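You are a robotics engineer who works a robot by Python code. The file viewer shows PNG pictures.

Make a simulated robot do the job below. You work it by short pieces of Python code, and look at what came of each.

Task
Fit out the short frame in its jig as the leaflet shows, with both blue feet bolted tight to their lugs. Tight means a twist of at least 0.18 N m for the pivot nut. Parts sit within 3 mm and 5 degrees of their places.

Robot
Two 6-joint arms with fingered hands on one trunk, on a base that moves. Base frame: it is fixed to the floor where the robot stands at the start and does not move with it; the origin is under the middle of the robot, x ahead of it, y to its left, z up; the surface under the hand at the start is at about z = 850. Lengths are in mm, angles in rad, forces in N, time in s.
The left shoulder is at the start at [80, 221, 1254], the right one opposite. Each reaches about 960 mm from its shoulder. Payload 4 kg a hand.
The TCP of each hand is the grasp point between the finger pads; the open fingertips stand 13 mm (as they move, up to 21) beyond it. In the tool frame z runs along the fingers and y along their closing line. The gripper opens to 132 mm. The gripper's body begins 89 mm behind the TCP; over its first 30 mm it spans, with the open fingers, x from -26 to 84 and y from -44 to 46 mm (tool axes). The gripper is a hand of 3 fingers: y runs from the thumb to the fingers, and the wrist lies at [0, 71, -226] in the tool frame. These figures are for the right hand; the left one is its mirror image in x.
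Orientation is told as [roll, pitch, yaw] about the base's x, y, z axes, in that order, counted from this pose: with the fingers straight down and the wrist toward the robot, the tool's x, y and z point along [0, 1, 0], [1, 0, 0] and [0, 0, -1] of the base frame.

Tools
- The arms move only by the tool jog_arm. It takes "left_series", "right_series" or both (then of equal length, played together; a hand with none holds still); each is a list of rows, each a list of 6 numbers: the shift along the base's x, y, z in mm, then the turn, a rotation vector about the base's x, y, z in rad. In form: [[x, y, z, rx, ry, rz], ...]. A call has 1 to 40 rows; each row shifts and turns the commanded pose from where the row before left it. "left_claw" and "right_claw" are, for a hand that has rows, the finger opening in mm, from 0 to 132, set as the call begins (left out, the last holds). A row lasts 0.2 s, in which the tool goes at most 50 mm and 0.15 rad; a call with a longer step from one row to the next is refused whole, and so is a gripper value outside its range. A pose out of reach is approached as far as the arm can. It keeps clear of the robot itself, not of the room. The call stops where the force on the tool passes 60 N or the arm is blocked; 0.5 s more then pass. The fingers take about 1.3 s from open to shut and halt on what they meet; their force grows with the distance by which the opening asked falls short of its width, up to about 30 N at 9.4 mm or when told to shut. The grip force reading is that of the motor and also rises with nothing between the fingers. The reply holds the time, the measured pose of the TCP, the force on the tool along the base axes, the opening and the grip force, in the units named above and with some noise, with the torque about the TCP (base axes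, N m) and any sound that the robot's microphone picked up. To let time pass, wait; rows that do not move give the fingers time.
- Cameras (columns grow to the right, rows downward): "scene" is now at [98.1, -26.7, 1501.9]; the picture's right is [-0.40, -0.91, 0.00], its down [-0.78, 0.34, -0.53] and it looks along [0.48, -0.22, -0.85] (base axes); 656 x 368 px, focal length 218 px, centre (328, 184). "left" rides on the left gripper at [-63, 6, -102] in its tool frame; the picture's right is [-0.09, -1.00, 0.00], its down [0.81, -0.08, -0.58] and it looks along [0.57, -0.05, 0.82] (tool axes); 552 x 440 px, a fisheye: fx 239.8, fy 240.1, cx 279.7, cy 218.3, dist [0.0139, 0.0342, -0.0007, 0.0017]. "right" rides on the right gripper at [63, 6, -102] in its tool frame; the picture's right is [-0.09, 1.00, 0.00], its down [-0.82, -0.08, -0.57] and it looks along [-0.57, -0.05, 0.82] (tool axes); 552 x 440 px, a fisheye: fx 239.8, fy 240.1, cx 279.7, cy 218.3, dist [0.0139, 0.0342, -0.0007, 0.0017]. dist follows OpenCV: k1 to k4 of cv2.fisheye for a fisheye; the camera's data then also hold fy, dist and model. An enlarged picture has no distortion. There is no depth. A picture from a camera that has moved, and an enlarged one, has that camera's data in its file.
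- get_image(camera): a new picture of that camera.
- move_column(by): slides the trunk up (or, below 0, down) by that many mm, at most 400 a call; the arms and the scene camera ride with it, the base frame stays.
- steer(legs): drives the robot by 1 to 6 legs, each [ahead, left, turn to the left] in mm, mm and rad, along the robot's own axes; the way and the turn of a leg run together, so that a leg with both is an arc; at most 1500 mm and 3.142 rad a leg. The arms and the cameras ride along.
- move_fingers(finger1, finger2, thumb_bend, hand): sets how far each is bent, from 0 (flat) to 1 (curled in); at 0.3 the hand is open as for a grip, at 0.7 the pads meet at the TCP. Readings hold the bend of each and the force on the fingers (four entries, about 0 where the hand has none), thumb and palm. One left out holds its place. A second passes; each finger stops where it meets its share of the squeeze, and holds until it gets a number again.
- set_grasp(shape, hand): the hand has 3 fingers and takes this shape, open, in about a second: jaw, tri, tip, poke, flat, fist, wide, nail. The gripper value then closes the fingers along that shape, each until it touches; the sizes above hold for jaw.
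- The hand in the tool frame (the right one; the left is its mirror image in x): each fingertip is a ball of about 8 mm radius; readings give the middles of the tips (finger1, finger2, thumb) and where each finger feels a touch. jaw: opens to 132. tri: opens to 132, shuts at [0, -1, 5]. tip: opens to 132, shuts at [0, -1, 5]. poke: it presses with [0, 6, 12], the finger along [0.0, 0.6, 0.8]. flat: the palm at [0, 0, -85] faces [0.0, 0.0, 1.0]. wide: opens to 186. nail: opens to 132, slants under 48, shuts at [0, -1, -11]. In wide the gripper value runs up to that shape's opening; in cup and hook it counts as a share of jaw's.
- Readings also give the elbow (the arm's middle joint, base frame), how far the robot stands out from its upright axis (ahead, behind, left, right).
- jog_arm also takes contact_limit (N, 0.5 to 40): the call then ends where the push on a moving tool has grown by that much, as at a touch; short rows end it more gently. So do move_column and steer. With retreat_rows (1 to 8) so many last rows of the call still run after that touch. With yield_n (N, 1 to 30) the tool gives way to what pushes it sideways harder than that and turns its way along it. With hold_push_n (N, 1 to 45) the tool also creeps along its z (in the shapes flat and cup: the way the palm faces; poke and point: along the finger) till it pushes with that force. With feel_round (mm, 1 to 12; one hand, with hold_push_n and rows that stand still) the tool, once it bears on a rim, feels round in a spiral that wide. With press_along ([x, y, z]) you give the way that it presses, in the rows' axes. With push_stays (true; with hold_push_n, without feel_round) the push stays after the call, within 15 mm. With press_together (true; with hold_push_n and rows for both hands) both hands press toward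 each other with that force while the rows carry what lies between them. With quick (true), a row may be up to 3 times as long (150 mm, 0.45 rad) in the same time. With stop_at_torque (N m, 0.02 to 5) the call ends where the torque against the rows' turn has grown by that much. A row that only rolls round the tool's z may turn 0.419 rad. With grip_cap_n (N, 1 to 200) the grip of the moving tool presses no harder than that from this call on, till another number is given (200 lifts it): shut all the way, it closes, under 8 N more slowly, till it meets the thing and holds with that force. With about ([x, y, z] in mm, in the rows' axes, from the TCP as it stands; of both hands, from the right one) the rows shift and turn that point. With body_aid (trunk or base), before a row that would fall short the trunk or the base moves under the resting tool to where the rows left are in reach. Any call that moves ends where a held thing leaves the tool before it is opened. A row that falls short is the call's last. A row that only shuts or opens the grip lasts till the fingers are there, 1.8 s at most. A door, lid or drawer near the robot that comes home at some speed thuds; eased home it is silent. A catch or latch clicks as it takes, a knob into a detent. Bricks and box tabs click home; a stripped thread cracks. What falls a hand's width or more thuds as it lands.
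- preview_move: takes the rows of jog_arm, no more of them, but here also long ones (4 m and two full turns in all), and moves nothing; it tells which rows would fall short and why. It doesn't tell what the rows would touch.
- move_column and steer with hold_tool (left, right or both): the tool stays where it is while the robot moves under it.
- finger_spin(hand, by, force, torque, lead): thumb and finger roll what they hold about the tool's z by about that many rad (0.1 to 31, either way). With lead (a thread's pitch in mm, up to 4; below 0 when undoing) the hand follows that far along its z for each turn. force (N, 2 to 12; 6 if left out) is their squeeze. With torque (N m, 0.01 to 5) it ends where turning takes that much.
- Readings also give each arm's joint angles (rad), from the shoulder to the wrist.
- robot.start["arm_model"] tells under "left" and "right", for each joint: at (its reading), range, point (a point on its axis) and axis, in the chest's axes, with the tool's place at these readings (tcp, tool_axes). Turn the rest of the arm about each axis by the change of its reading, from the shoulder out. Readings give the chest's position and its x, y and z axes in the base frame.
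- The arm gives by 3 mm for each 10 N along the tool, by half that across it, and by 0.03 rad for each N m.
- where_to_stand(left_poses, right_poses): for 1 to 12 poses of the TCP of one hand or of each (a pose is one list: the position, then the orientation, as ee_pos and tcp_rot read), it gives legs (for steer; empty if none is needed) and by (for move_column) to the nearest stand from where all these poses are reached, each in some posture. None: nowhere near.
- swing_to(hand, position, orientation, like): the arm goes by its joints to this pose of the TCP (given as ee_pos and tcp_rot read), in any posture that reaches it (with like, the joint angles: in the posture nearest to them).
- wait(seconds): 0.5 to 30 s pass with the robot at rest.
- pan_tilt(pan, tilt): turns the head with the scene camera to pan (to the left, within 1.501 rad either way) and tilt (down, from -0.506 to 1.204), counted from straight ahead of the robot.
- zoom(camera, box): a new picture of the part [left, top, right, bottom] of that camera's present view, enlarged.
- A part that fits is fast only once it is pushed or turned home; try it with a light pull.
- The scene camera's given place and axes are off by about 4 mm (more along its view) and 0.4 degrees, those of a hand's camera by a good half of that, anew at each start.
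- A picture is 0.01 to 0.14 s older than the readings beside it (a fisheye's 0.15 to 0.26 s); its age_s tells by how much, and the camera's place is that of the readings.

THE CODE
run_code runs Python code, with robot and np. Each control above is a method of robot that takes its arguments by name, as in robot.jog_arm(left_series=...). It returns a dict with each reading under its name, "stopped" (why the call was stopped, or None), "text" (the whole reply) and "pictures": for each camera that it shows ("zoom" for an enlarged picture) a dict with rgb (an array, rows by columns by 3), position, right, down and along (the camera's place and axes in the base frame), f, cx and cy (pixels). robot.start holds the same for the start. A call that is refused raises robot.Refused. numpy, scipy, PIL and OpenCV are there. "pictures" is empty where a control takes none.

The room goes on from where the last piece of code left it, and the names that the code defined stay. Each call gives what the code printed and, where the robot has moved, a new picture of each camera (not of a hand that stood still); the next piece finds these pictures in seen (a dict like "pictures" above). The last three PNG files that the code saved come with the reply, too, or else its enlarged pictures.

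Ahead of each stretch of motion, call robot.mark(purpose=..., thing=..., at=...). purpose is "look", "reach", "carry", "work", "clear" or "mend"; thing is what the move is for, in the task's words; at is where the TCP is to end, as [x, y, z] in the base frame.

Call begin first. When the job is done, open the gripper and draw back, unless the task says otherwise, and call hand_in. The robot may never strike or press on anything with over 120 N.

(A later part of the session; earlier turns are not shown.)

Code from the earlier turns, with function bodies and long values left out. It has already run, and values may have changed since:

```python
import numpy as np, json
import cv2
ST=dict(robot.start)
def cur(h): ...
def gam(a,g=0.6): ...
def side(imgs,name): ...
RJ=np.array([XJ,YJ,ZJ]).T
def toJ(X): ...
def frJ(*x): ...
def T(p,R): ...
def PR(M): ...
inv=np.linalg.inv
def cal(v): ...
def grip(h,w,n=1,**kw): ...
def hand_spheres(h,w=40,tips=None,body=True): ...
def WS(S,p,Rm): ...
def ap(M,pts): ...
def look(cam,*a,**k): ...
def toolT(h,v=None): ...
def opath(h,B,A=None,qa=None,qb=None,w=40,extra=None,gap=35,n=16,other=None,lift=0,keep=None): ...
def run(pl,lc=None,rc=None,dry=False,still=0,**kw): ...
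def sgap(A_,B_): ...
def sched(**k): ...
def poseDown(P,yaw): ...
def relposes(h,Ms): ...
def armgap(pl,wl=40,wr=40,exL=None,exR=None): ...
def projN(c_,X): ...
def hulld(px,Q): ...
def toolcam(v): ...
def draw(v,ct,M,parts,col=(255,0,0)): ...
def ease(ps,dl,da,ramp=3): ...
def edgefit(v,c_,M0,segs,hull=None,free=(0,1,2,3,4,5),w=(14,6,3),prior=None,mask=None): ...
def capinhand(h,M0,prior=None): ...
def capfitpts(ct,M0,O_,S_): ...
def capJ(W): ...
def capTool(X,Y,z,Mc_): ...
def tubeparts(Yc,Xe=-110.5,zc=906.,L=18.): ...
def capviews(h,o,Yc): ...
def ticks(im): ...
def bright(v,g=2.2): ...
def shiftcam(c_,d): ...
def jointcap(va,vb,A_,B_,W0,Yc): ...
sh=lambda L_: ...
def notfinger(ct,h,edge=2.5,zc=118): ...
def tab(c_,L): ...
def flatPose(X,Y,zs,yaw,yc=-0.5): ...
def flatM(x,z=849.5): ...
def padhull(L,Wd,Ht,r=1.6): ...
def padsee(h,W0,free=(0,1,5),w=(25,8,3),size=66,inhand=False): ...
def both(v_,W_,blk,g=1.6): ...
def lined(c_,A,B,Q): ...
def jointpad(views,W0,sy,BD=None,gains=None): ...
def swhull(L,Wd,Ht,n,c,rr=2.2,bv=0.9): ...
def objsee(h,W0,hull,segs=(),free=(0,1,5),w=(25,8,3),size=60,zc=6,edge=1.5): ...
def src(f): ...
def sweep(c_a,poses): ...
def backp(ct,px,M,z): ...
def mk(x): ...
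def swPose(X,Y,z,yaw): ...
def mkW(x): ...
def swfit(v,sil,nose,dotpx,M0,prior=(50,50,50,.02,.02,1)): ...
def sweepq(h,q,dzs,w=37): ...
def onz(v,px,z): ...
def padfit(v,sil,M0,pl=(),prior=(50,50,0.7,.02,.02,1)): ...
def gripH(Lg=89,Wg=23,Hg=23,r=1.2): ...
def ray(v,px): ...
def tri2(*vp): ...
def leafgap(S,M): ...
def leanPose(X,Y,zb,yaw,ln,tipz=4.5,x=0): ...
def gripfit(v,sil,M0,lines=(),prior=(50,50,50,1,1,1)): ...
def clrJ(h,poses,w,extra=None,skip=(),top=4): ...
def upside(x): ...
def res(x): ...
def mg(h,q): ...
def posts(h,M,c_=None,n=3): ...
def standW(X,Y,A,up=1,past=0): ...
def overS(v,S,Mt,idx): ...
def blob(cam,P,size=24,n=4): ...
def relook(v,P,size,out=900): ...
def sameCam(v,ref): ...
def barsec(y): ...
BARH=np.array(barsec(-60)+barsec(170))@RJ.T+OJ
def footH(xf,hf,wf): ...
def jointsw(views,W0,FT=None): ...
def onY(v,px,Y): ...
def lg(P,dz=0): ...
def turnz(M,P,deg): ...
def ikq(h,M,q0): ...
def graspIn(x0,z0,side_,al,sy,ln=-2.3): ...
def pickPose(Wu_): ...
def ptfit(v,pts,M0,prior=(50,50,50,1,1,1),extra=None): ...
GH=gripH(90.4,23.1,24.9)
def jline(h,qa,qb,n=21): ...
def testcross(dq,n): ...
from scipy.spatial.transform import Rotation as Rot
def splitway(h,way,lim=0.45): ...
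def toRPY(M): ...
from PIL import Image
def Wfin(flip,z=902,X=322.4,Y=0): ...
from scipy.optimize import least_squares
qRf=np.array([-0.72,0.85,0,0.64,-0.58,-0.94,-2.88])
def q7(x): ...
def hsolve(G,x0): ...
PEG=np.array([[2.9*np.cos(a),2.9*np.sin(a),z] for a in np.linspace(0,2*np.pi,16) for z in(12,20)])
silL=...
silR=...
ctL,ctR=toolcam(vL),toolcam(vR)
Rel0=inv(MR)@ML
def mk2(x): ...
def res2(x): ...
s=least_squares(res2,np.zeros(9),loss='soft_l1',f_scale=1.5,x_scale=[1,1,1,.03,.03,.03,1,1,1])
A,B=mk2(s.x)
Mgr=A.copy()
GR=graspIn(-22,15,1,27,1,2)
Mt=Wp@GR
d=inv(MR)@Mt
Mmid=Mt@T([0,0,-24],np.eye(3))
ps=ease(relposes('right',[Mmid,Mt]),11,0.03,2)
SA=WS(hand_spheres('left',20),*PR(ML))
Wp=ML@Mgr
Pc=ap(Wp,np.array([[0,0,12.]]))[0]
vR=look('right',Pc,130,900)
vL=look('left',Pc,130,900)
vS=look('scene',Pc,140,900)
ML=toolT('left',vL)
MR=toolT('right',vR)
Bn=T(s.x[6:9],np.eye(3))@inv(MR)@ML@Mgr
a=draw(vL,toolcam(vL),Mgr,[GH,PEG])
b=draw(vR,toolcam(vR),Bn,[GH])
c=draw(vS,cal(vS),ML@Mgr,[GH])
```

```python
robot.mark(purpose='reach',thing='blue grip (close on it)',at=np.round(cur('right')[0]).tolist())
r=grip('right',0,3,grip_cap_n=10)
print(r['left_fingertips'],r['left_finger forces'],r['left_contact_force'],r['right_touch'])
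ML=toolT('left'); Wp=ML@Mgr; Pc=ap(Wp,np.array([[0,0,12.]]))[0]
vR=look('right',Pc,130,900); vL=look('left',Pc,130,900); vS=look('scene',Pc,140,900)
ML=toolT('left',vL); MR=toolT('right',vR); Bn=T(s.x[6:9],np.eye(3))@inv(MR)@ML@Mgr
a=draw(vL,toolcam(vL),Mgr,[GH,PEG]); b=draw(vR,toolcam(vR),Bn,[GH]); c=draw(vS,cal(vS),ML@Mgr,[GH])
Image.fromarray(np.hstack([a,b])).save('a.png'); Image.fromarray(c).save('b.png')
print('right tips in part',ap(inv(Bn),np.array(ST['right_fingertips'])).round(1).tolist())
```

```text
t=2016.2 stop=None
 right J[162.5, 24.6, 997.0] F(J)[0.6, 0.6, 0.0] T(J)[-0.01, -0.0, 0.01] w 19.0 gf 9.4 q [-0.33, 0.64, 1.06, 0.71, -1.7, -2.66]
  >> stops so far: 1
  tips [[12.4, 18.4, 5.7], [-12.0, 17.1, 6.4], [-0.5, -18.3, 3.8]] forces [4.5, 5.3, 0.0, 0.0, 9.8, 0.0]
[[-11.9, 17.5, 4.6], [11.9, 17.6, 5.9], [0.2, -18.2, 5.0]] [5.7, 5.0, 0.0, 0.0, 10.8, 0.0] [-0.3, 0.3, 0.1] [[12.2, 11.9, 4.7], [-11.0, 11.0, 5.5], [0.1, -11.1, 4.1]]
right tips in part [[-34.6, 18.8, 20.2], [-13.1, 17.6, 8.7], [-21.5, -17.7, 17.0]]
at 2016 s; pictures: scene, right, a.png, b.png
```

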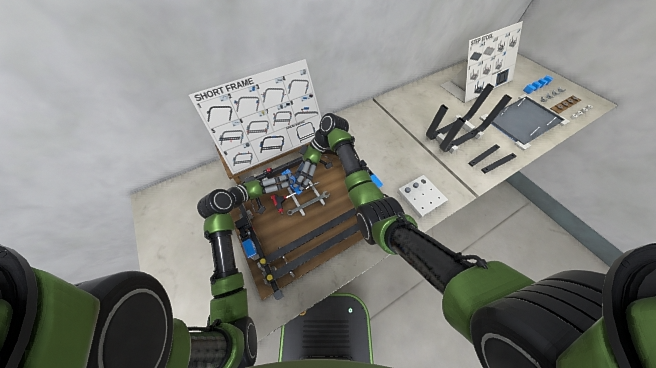

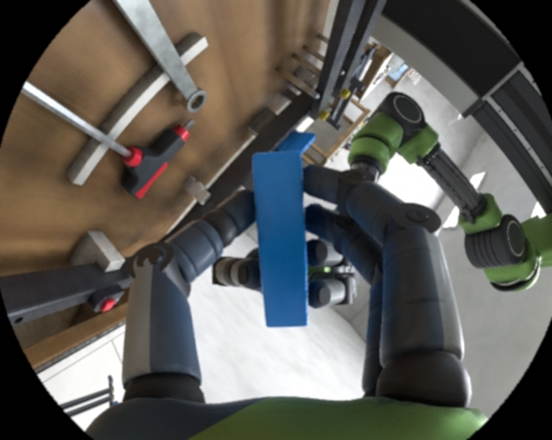

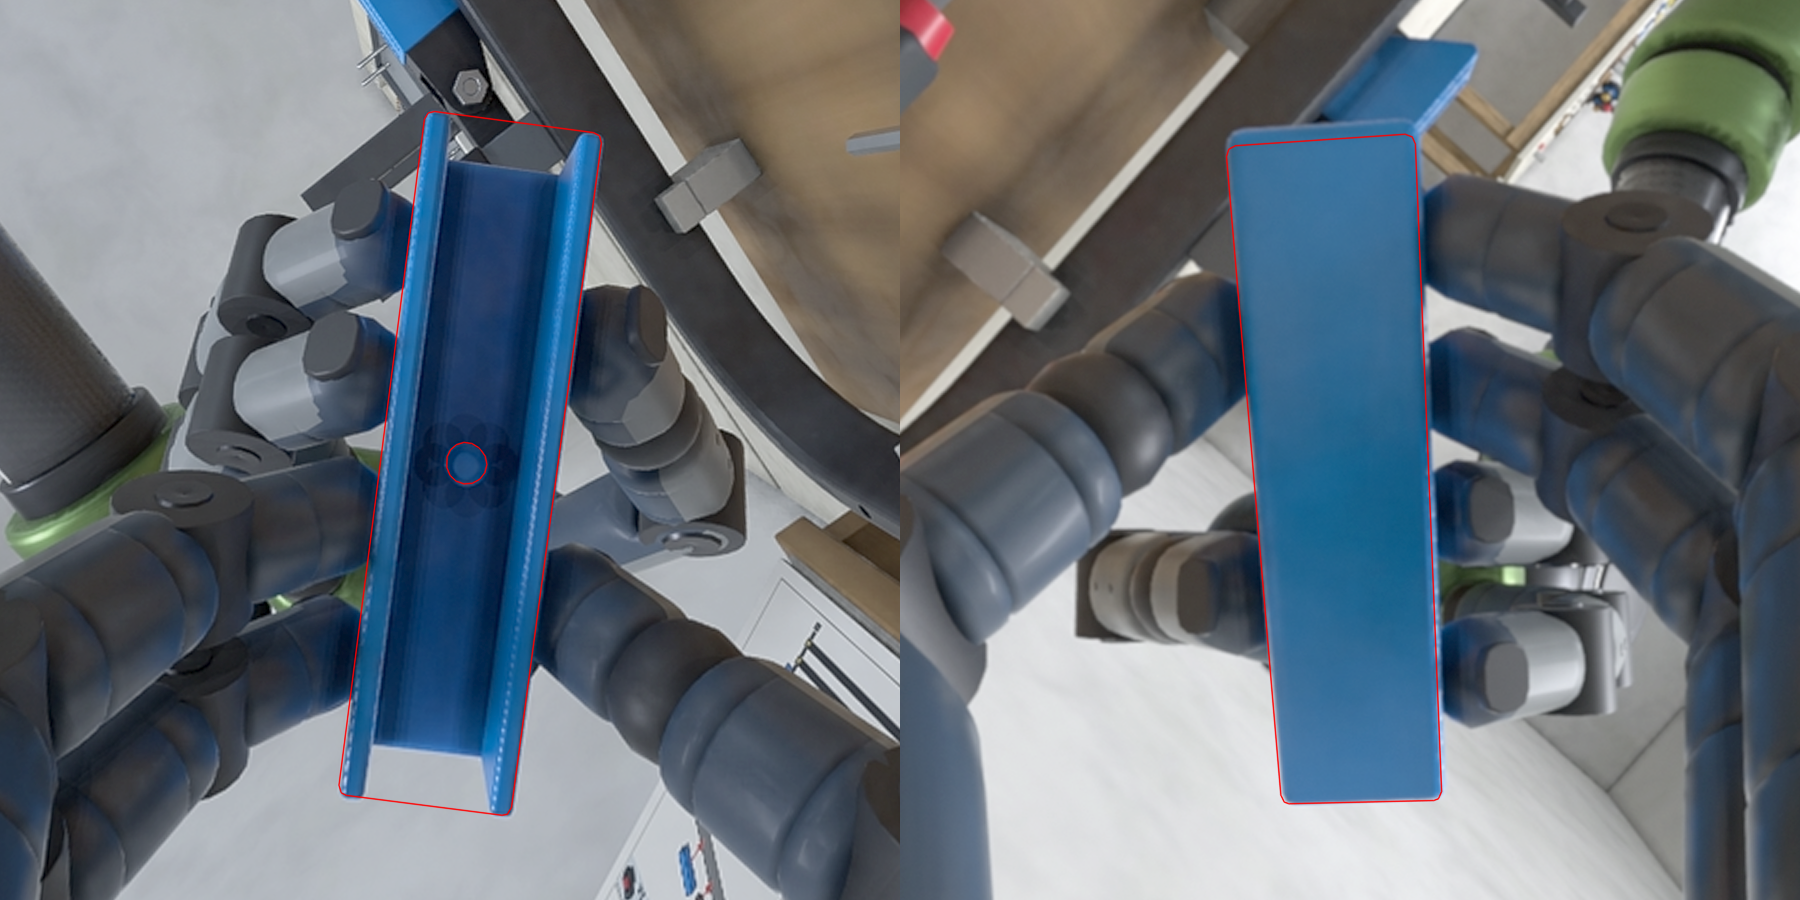

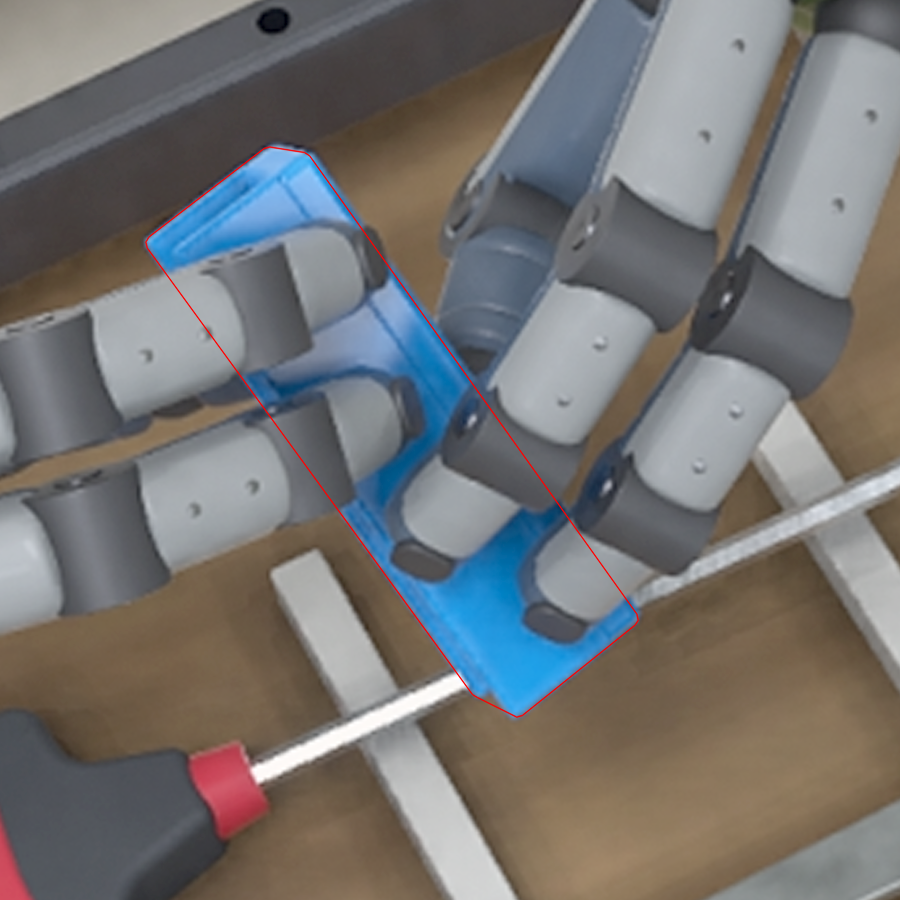

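```python
silR=[(329,145),(335,250),(349,420),(365,640),(379,780),(395,801),(520,799),(540,780),(536,600),(528,440),(522,290),(515,135),(500,118),(420,122),(345,127)]
Mg2,im=gripfit(vR,silR,Bn,prior=(3,1,1.0,.02,.02,.03)); print((inv(Bn)@Mg2)[:3,3].round(2))
print('right tips in part',ap(inv(Mg2),np.array(ST['right_fingertips'])).round(1).tolist())
grS2=np.array([np.r_[ap(Mg2,[[x,0,12.5]])[0],17] for x in(-33,-16,0,16,33)])
Mab=Wfin(1,936,320.5,1.0)@inv(Mg2); print(ikq('right',Mab,qRf),ikq('right',Wfin(1,908)@inv(Mg2),qRf),[leafgap(hand_spheres('right',21),Wfin(1,z)@inv(Mg2)) for z in(936,922,912,910,907,902)])
MLw=poseDown([225,250,1000],205); print(ikq('left',MLw,[0.3,0.2,0,1.6,0,-1.4,-2.2]))
MLb=ML@T([0,0,-45],np.eye(3))
wl=opath('left',PR(MLw),A=PR(MLb),qb=ikq('left',MLw,[0.3,0.2,0,1.6,0,-1.4,-2.2])[0],w=40,gap=45)
wl=[cur('left')]+wl
wr=opath('right',PR(Mab),qb=ikq('right',Mab,qRf)[0],w=23,extra=grS2,gap=35,lift=10)
clrJ('left',wl,40); clrJ('right',wr,23,grS2)
print([toJ(p).round().tolist() for p,_ in wl[::10]]); print([toJ(p).round().tolist() for p,_ in wr[::10]])
el=ease(wl,26,0.11,3); er=ease(wr,20,0.09,3); print(len(el),len(er))
pl=sched(left=(el,0),right=(er,4)); print(armgap(pl,40,23,exR=grS2)); run(pl,dry=True)
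```

```text
in tool [-25.96  -0.43   8.52] [  44.6   -2.9 -173.5] rms 1.02
[-1.23  0.14  0.96]
right tips in part [[-32.7, 18.7, 20.4], [-11.6, 17.5, 8.1], [-19.6, -17.8, 16.9]]
(array([-0.73,  0.74,  0.  ,  0.91, -0.6 , -1.01, -2.99]), 0.01) (array([-0.73,  0.76,  0.  ,  0.79, -0.64, -0.93, -2.92]), 0.08) [(15.7, 33), (8.1, 33), (2.9, 34), (1.8, 34), (0.4, 35), (-2.1, 35)]
(array([ 0.14,  0.02,  0.  ,  2.24, -0.5 , -1.72, -2.53]), 0.29)
 clear left [('padL', (20.3, 1, 49)), ('blockL', (25.8, 1, 49)), ('earL', (46.5, 1, 49)), ('lugL', (47.1, 1, 49))] leaflet (116.1, 28)
 clear right [('topbar', (8.1, 60, 53)), ('switch', (17.0, 60, 57)), ('board', (69.5, 60, 53)), ('key', (73.2, 60, 14))] leaflet (16.6, 33)
[[187.0, 44.0, 1022.0], [202.0, 107.0, 1040.0], [213.0, 132.0, 1039.0], [221.0, 159.0, 1033.0], [227.0, 187.0, 1024.0], [230.0, 217.0, 1015.0], [226.0, 247.0, 1002.0]]
[[163.0, 25.0, 997.0], [188.0, 19.0, 998.0], [213.0, 12.0, 998.0], [237.0, 5.0, 999.0], [260.0, -2.0, 997.0], [285.0, -10.0, 987.0], [320.0, -18.0, 956.0]]
20 23
[1, 3, 7, 19, 28, 32, 37, 42, 48, 55, 63, 73, 84, 97, 111, 126, 134, 113, 94, 79, 68, 58, 51, 48, 48, 50, 51]
 left: 26 rows, ik err 0.0000, margins [1.45 0.28 0.27 2.07 0.29 0.47], end q [ 0.14  0.02  0.    2.24 -0.5  -1.72 -2.53], elbow zmin 1036
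 right: 26 rows, ik err 0.0000, margins [1.14 1.11 0.87 2.16 0.32 0.01], end q [-0.73  0.74  0.    0.91 -0.6  -1.01 -2.99], elbow zmin 1137
every row is in reach
at 2016 s; pictures: scene
```

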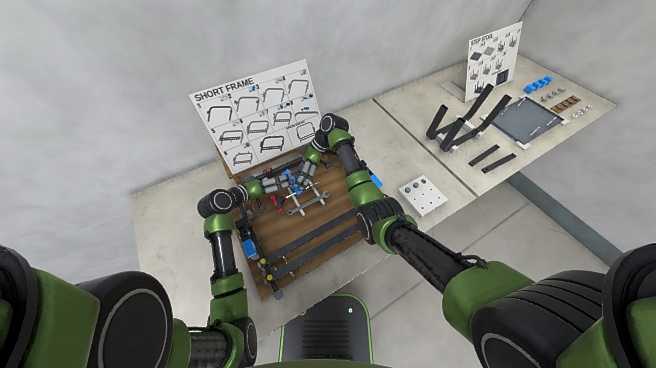

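```python
def Wtilt(z,tl,X=322.4,Y=0):
    W=Wfin(1,z,X,Y); return W@T([0,0,12],np.eye(3))@T([0,0,0],Rot.from_rotvec([0,np.radians(tl),0]).as_matrix())@T([0,0,-12],np.eye(3))
Mab=Wtilt(935,4.5,321,1.0)@inv(Mg2); print(ikq('right',Mab,qRf))
MLb=ML@T([0,0,-32],np.eye(3))
wl=[cur('left')]+opath('left',PR(MLw),A=PR(MLb),qb=ikq('left',MLw,[0.3,0.2,0,1.6,0,-1.4,-2.2])[0],w=42,gap=45)
wr=opath('right',PR(Mab),qb=ikq('right',Mab,qRf)[0],w=23,extra=grS2,gap=35,lift=10)
clrJ('left',wl,42); clrJ('right',wr,23,grS2)
el=ease(wl,26,0.11,3); er=ease(wr,20,0.09,3)
pl=sched(left=(el,0),right=(er,4)); print(armgap(pl,42,23,exR=grS2))
if run(pl,dry=True):
    robot.mark(purpose='clear',thing='blue grip (left hand lets go)',at=MLw[:3,3].round().tolist())
    r=grip('left',42,1); print(r['right_fingertips'],r['right_finger forces'])
    assert r['right_finger forces'][4]>6
    robot.mark(purpose='carry',thing='blue grip',at=Mab[:3,3].round().tolist())
    r=run(pl,still=2); print(r['right_fingertips'],r['right_finger forces'])
```

```text
(array([-0.76,  0.76,  0.  ,  0.85, -0.7 , -1.  , -2.95]), 0.05)
 clear left [('padL', (25.9, 1, 49)), ('blockL', (31.7, 1, 49)), ('earL', (52.9, 1, 49)), ('lugL', (54.5, 1, 49))] leaflet (115.6, 28)
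 clear right [('topbar', (4.5, 60, 57)), ('switch', (16.0, 60, 57)), ('board', (65.9, 60, 57)), ('key', (73.5, 60, 14))] leaflet (16.0, 33)
[1, 4, 7, 16, 19, 24, 28, 32, 38, 44, 53, 63, 75, 89, 105, 121, 120, 99, 81, 66, 54, 44, 38, 36, 37, 40, 40]
 left: 26 rows, ik err 0.0000, margins [1.5  0.29 0.26 2.1  0.29 0.47], end q [ 0.14  0.02  0.    2.24 -0.5  -1.72 -2.53], elbow zmin 1036
 right: 26 rows, ik err 0.0000, margins [1.11 1.11 0.81 2.16 0.32 0.05], end q [-0.76  0.76  0.    0.85 -0.7  -1.   -2.95], elbow zmin 1137
every row is in reach
t=2017.5 stop=None
 left J[187.0, 44.1, 1022.0] F(J)[-0.7, -0.9, -0.8] T(J)[0.02, -0.02, 0.03] w 42.7 gf 0.0 q [0.28, -0.17, 2.04, 0.73, -1.2, -1.81]
  >> stops so far: 1
  tips [[-12.4, 28.5, 4.9], [11.0, 29.2, 5.1], [0.2, -30.3, 3.2]] forces [0.0, 0.0, 0.0, 0.1, 0.0, 0.1]
[[12.4, 18.4, 5.7], [-12.0, 17.1, 6.4], [-0.5, -18.3, 3.8]] [4.4, 5.5, 0.0, 0.1, 10.0, 0.0]
 left: 26 rows, ik err 0.0000, margins [1.5  0.29 0.26 2.1  0.29 0.47], end q [ 0.14  0.02  0.    2.24 -0.5  -1.72 -2.53], elbow zmin 1036
 right: 26 rows, ik err 0.0000, margins [1.11 1.11 0.81 2.16 0.32 0.05], end q [-0.76  0.76  0.    0.85 -0.7  -1.   -2.95], elbow zmin 1137
t=2023.4 stop=None
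 left J[226.6, 251.4, 1000.9] F(J)[-0.6, 0.4, 0.1] T(J)[0.02, -0.02, -0.01] w 42.7 gf 0.1 q [0.15, 0.02, 2.25, -0.5, -1.72, -2.54]
 right J[322.1, -15.9, 955.6] F(J)[-0.5, -0.5, 0.0] T(J)[-0.03, -0.03, 0.01] w 18.2 gf 10.0 q [-0.76, 0.76, 0.86, -0.71, -1.01, -2.95]
  >> stops so far: 1
  left J [ 226.6  251.4 1000.9]  miss(J) [1.6 1.4 0.9] rot miss [ 4. -2.  1.]
  right J [322.1 -15.9 955.6]  miss(J) [ 1.7  1.1 -0.8] rot miss [-4. -2. -4.]
[[12.0, 16.8, 5.9], [-12.0, 17.1, 6.4], [-0.5, -18.3, 3.8]] [4.5, 5.1, 0.1, 0.1, 9.4, 0.0]
at 2023 s; pictures: scene, right, left
```

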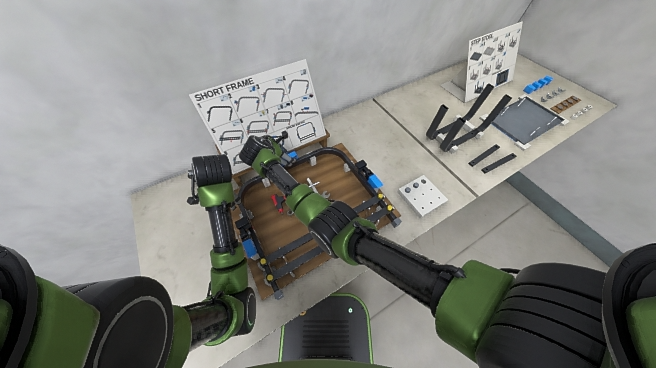

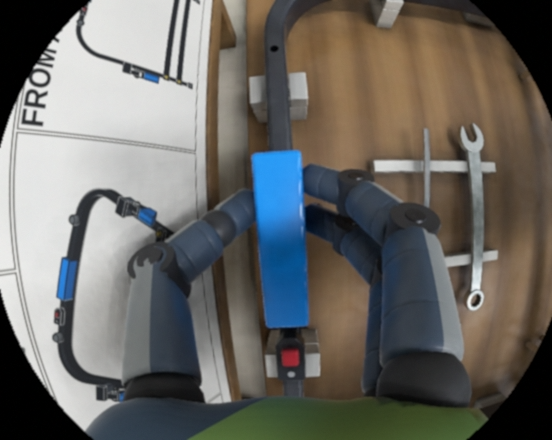

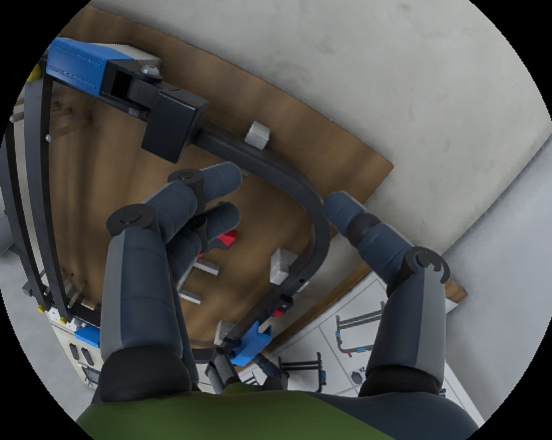

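```python
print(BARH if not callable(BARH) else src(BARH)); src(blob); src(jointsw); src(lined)
Pc=frJ([322.4,0,935])
vR=look('right',frJ([322.4,-10,935]),190,1000); vL=look('left',Pc,110,900); vS=look('scene',Pc,160,900)
MR=toolT('right',vR); Wp=MR@Mg2
bar=frJ(np.array([322.4,0,0]))*0+np.array([frJ([322.4+a,b,922]) for a in(-8,8) for b in(-170,170)])
def ov(v,Wp):
    c_=cal(v); im=draw(v,c_,Wp,[GH,PEG]); 
    for a in(-8,8):
        u=projN(c_,np.array([frJ([322.4+a,b,921.3]) for b in(-150,110)])); cv2.line(im,tuple(np.round(u[0]).astype(int).tolist()),tuple(np.round(u[1]).astype(int).tolist()),(0,255,0),1,cv2.LINE_AA)
    for Y in(0,-135,135):
        u=projN(c_,np.array([frJ([322.4+3.15*np.cos(t),Y+3.15*np.sin(t),922]) for t in np.linspace(0,6.3,20)])); cv2.polylines(im,[np.round(u*8).astype(np.int32)],True,(255,255,0),1,cv2.LINE_AA,3)
    return im
Image.fromarray(ov(vR,Wp)).save('a.png'); Image.fromarray(np.hstack([ov(vL,Wp),ov(vS,Wp)])).save('b.png')
print(toJ(Wp[:3,3]).round(1),np.degrees(Rot.from_matrix(RJ.T@Wp[:3,:3]@Wfin(1)[:3,:3].T@RJ).as_rotvec()).round(1))
```

```text
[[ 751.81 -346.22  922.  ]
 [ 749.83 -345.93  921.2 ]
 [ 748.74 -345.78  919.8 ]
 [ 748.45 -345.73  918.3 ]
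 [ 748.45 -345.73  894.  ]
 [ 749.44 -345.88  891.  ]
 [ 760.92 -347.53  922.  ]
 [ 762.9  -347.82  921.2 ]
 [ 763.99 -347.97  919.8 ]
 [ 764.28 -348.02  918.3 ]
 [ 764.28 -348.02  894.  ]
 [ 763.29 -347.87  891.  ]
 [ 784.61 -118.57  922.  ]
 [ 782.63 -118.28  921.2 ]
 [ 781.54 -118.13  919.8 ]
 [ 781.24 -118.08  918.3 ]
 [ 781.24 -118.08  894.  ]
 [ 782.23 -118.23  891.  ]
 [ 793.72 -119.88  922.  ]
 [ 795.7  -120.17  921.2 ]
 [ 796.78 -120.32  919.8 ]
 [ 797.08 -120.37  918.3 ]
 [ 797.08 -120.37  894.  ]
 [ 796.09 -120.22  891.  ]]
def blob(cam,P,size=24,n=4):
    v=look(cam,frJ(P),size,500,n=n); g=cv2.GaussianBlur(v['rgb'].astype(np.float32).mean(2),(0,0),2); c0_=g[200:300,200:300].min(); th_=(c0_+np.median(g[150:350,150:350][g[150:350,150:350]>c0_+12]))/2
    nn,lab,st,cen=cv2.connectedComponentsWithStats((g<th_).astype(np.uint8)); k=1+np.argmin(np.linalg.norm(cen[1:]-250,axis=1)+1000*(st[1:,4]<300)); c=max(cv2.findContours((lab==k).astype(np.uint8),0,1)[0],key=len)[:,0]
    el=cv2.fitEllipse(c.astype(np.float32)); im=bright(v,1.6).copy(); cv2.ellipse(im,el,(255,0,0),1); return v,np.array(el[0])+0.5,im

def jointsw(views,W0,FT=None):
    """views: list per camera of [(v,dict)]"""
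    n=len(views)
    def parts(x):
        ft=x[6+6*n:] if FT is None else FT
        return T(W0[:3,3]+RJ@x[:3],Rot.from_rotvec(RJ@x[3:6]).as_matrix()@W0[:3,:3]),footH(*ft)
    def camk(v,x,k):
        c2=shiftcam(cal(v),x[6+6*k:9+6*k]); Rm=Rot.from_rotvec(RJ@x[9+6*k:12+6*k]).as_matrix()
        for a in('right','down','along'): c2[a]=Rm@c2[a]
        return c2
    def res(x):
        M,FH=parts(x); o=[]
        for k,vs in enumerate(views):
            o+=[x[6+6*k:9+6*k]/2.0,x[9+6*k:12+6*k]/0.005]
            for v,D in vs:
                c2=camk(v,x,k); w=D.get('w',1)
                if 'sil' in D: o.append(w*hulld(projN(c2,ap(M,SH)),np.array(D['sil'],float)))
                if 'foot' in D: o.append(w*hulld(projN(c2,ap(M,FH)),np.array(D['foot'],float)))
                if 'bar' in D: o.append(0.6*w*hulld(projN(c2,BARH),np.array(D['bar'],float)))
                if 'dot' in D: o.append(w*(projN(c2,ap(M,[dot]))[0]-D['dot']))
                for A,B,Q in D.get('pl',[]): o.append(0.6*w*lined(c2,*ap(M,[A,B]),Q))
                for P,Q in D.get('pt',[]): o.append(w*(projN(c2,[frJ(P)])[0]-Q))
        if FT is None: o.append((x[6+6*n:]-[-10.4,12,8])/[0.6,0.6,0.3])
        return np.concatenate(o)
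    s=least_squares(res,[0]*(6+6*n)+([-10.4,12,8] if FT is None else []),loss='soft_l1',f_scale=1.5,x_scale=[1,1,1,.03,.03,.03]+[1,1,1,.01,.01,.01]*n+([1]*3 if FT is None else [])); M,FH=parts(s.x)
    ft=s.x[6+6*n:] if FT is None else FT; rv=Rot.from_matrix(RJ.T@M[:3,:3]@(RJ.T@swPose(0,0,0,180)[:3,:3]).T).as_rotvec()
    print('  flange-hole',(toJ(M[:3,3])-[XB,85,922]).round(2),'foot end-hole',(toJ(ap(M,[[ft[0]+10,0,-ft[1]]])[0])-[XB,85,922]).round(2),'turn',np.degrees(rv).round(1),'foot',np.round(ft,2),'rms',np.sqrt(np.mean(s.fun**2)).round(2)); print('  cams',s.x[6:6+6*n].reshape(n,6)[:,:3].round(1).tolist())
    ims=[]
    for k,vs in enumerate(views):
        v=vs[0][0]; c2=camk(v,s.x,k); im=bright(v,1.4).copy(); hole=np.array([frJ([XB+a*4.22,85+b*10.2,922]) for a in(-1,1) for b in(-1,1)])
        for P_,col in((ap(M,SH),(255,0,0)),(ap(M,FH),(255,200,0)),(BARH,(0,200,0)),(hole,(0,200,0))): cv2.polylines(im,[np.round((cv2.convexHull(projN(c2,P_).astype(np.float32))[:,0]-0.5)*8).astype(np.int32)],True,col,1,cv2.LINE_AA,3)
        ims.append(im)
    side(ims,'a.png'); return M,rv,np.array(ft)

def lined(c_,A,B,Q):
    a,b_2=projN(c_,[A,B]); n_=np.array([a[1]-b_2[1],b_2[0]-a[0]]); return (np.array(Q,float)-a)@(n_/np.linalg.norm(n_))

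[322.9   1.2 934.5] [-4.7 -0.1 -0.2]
at 2023 s; pictures: a.png, b.png
```

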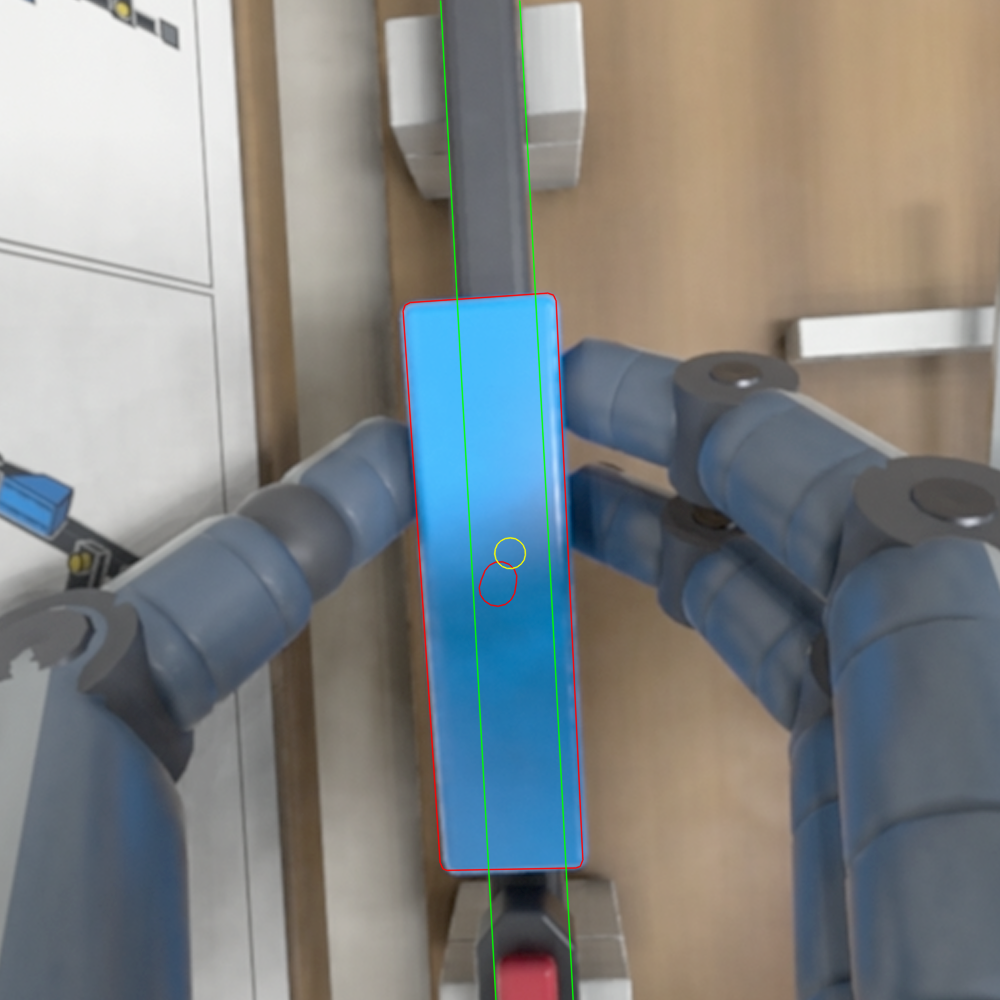

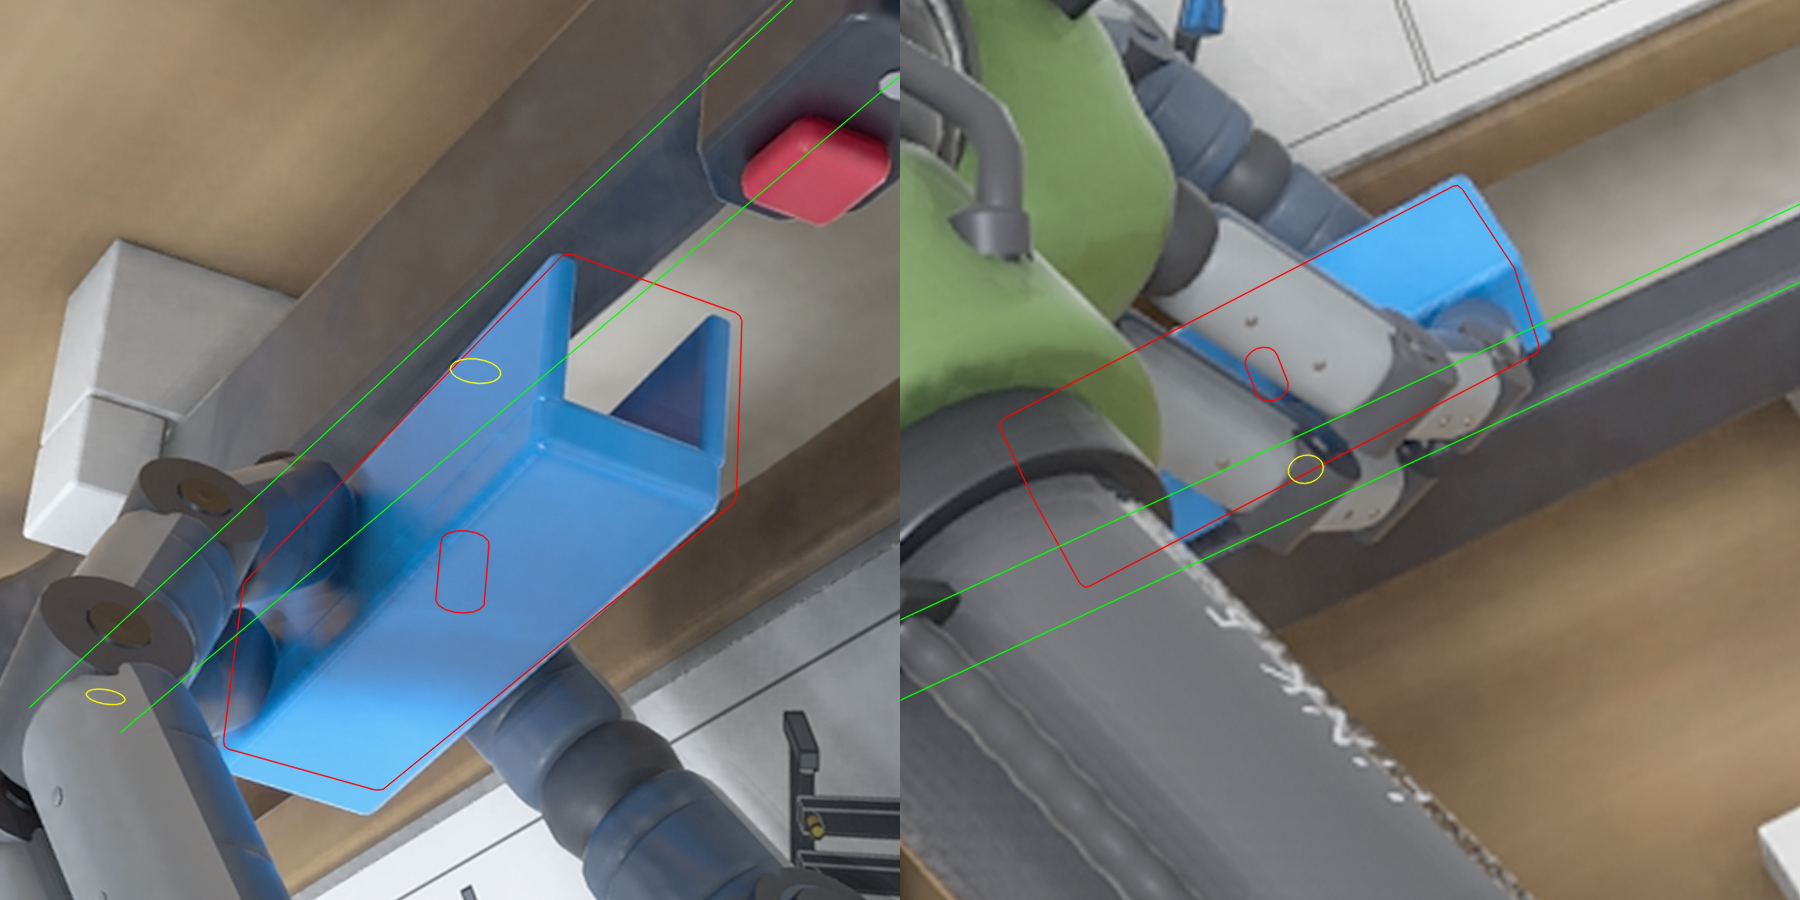

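```python
vhR,uR,i1=blob('right',[322.4,-135,922]); vhL,uL,i2=blob('left',[322.4,135,922])
print(uR,uL); Image.fromarray(np.hstack([i1,i2])).save('b.png')
def jointg(views,W0,fn='a.png',pri=None):
    n=len(views)
    def part(x): return T(W0[:3,3]+RJ@x[:3],Rot.from_rotvec(RJ@x[3:6]).as_matrix()@W0[:3,:3])
    def camk(v,x,k):
        c2=shiftcam(cal(v),x[6+6*k:9+6*k]); Rm=Rot.from_rotvec(RJ@x[9+6*k:12+6*k]).as_matrix()
        for a in('right','down','along'): c2[a]=Rm@c2[a]
        return c2
    def res(x):
        M=part(x); o=[x[:6]/(np.array([10,10,10,.2,.2,.2]) if pri is None else np.array(pri))]
        for k,vs in enumerate(views):
            o+=[x[6+6*k:9+6*k]/1.5,x[9+6*k:12+6*k]/0.004]
            for v,D in vs:
                c2=camk(v,x,k); w=D.get('w',1)
                if 'sil' in D: o.append(w*hulld(projN(c2,ap(M,GH)),np.array(D['sil'],float)))
                if 'bar' in D: o.append(w*hulld(projN(c2,BARH),np.array(D['bar'],float)))
                for A,B,Q in D.get('pl',[]): o.append(w*lined(c2,*ap(M,[A,B]),Q))
                for P,Q in D.get('pt',[]): o.append(w*(projN(c2,[frJ(P)])[0]-Q))
        return np.concatenate(o)
    s=least_squares(res,np.zeros(6+6*n),loss='soft_l1',f_scale=1.5,x_scale=[1,1,1,.03,.03,.03]+[1,1,1,.01,.01,.01]*n); M=part(s.x)
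    rv=Rot.from_matrix(RJ.T@M[:3,:3]@Wfin(1)[:3,:3].T@RJ).as_rotvec(); cov=np.linalg.inv(s.jac.T@s.jac)
    print('  origin',toJ(M[:3,3]).round(2),'peg tip',toJ(ap(M,[[0,0,12.]])[0]).round(2),'turn',np.degrees(rv).round(2),'rms',np.sqrt(np.mean(s.fun**2)).round(2),'sd',(np.sqrt(np.diag(cov))[:6]*[1,1,1,57,57,57]).round(2)); print('  cams',s.x[6:].reshape(n,6)[:,:3].round(1).tolist())
    ims=[]
    for k,vs in enumerate(views):
        v=vs[0][0]; c2=camk(v,s.x,k); im=gam(v['rgb'],0.7).copy()
        for P_,col in((ap(M,GH),(255,0,0)),(ap(M,PEG),(255,200,0)),(BARH,(0,200,0))): cv2.polylines(im,[np.round((cv2.convexHull(projN(c2,P_).astype(np.float32))[:,0]-0.5)*8).astype(np.int32)],True,col,1,cv2.LINE_AA,3)
        for q in vs[0][1].get('sil',[])+vs[0][1].get('bar',[]): cv2.circle(im,(int(q[0]),int(q[1])),2,(255,255,0),-1)
        ims.append(im)
    side(ims,fn); return M,rv
DR=dict(sil=[(402,310),(408,410),(420,600),(431,750),(440,862),(460,877),(520,875),(570,872),(584,850),(578,700),(571,570),(560,330),(558,303),(545,292),(480,297),(415,302)],bar=[(441,10),(447,120),(456,270),(520,10),(526,120),(534,270)])
DL=dict(sil=[(553,254),(540,266),(480,334),(729,324),(724,420),(719,495),(600,612),(500,701),(400,789),(364,814),(300,792),(235,770)],bar=[(575,12),(400,190),(200,390),(700,225),(600,315)])
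Wm,rv=jointg([[(vR,DR),(vhR,dict(pt=[([322.4,-135,922],uR)],w=0.25))],[(vL,DL),(vhL,dict(pt=[([322.4,135,922],uL)],w=0.25))]],Wp)
```

```text
[255.08 267.43] [295.18 266.45]
  origin [318.36  35.41 942.24] peg tip [317.28  35.95 954.18] turn [-2.67 -5.15  2.22] rms 26.25 sd [1.01 2.5  1.48 0.53 0.72 0.3 ]
  cams [[-10.1, 27.3, 4.6], [0.5, 16.2, 0.5]]
at 2023 s; pictures: b.png, a.png
```

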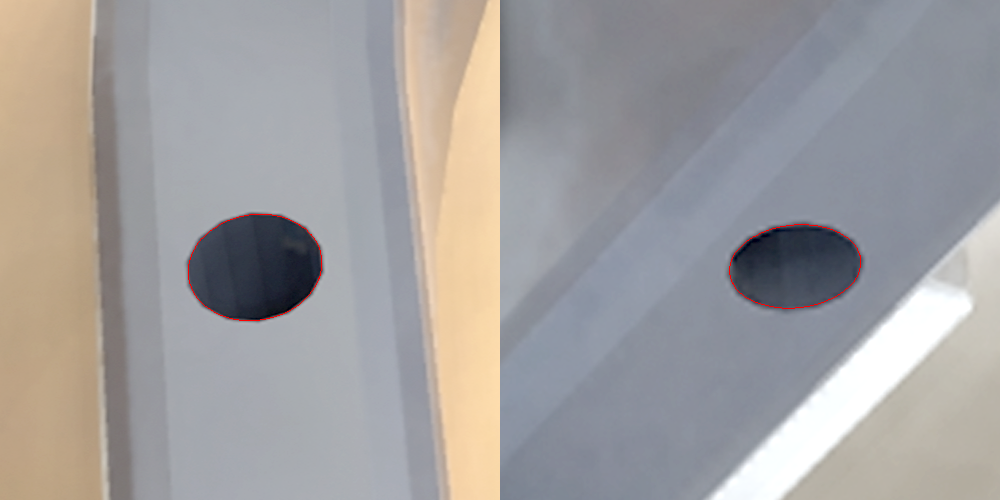

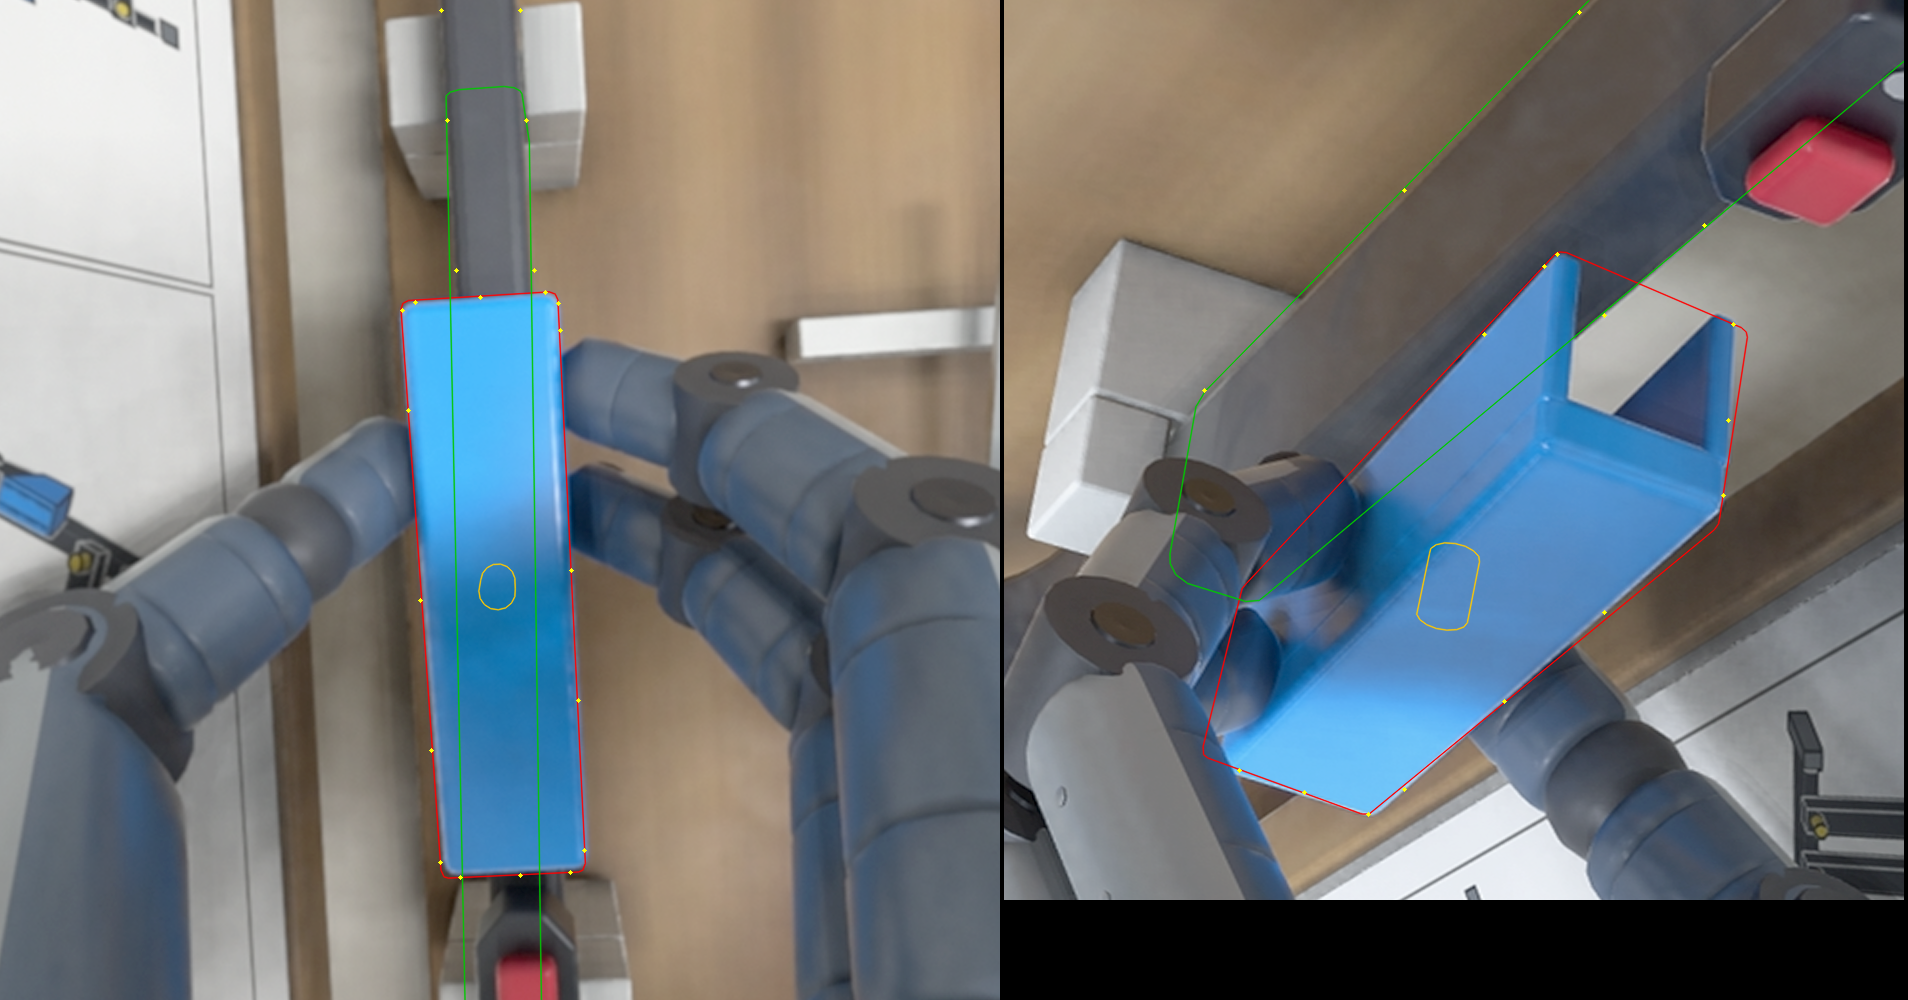

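```python
BJ=np.array([toJ(p) for p in BARH]); print(BJ[:12].round(1))
BJ[:12,1]=-160; BJ[12:,1]=160; BARH=np.array([frJ(p) for p in BJ])
Wm,rv=jointg([[(vR,DR),(vhR,dict(pt=[([322.4,-135,922],uR)],w=0.25))],[(vL,DL),(vhL,dict(pt=[([322.4,135,922],uL)],w=0.25))]],Wp)
```

```text
[[317.8 -60.  922. ]
 [315.8 -60.  921.2]
 [314.7 -60.  919.8]
 [314.4 -60.  918.3]
 [314.4 -60.  894. ]
 [315.4 -60.  891. ]
 [327.  -60.  922. ]
 [329.  -60.  921.2]
 [330.1 -60.  919.8]
 [330.4 -60.  918.3]
 [330.4 -60.  894. ]
 [329.4 -60.  891. ]]
  origin [322.63  -0.41 936.74] peg tip [322.05   0.99 948.64] turn [-6.72 -2.72  0.52] rms 1.29 sd [0.36 0.72 0.59 0.3  0.47 0.16]
  cams [[-1.1, -1.2, 0.0], [0.3, -0.4, -1.6]]
at 2023 s; pictures: a.png
```

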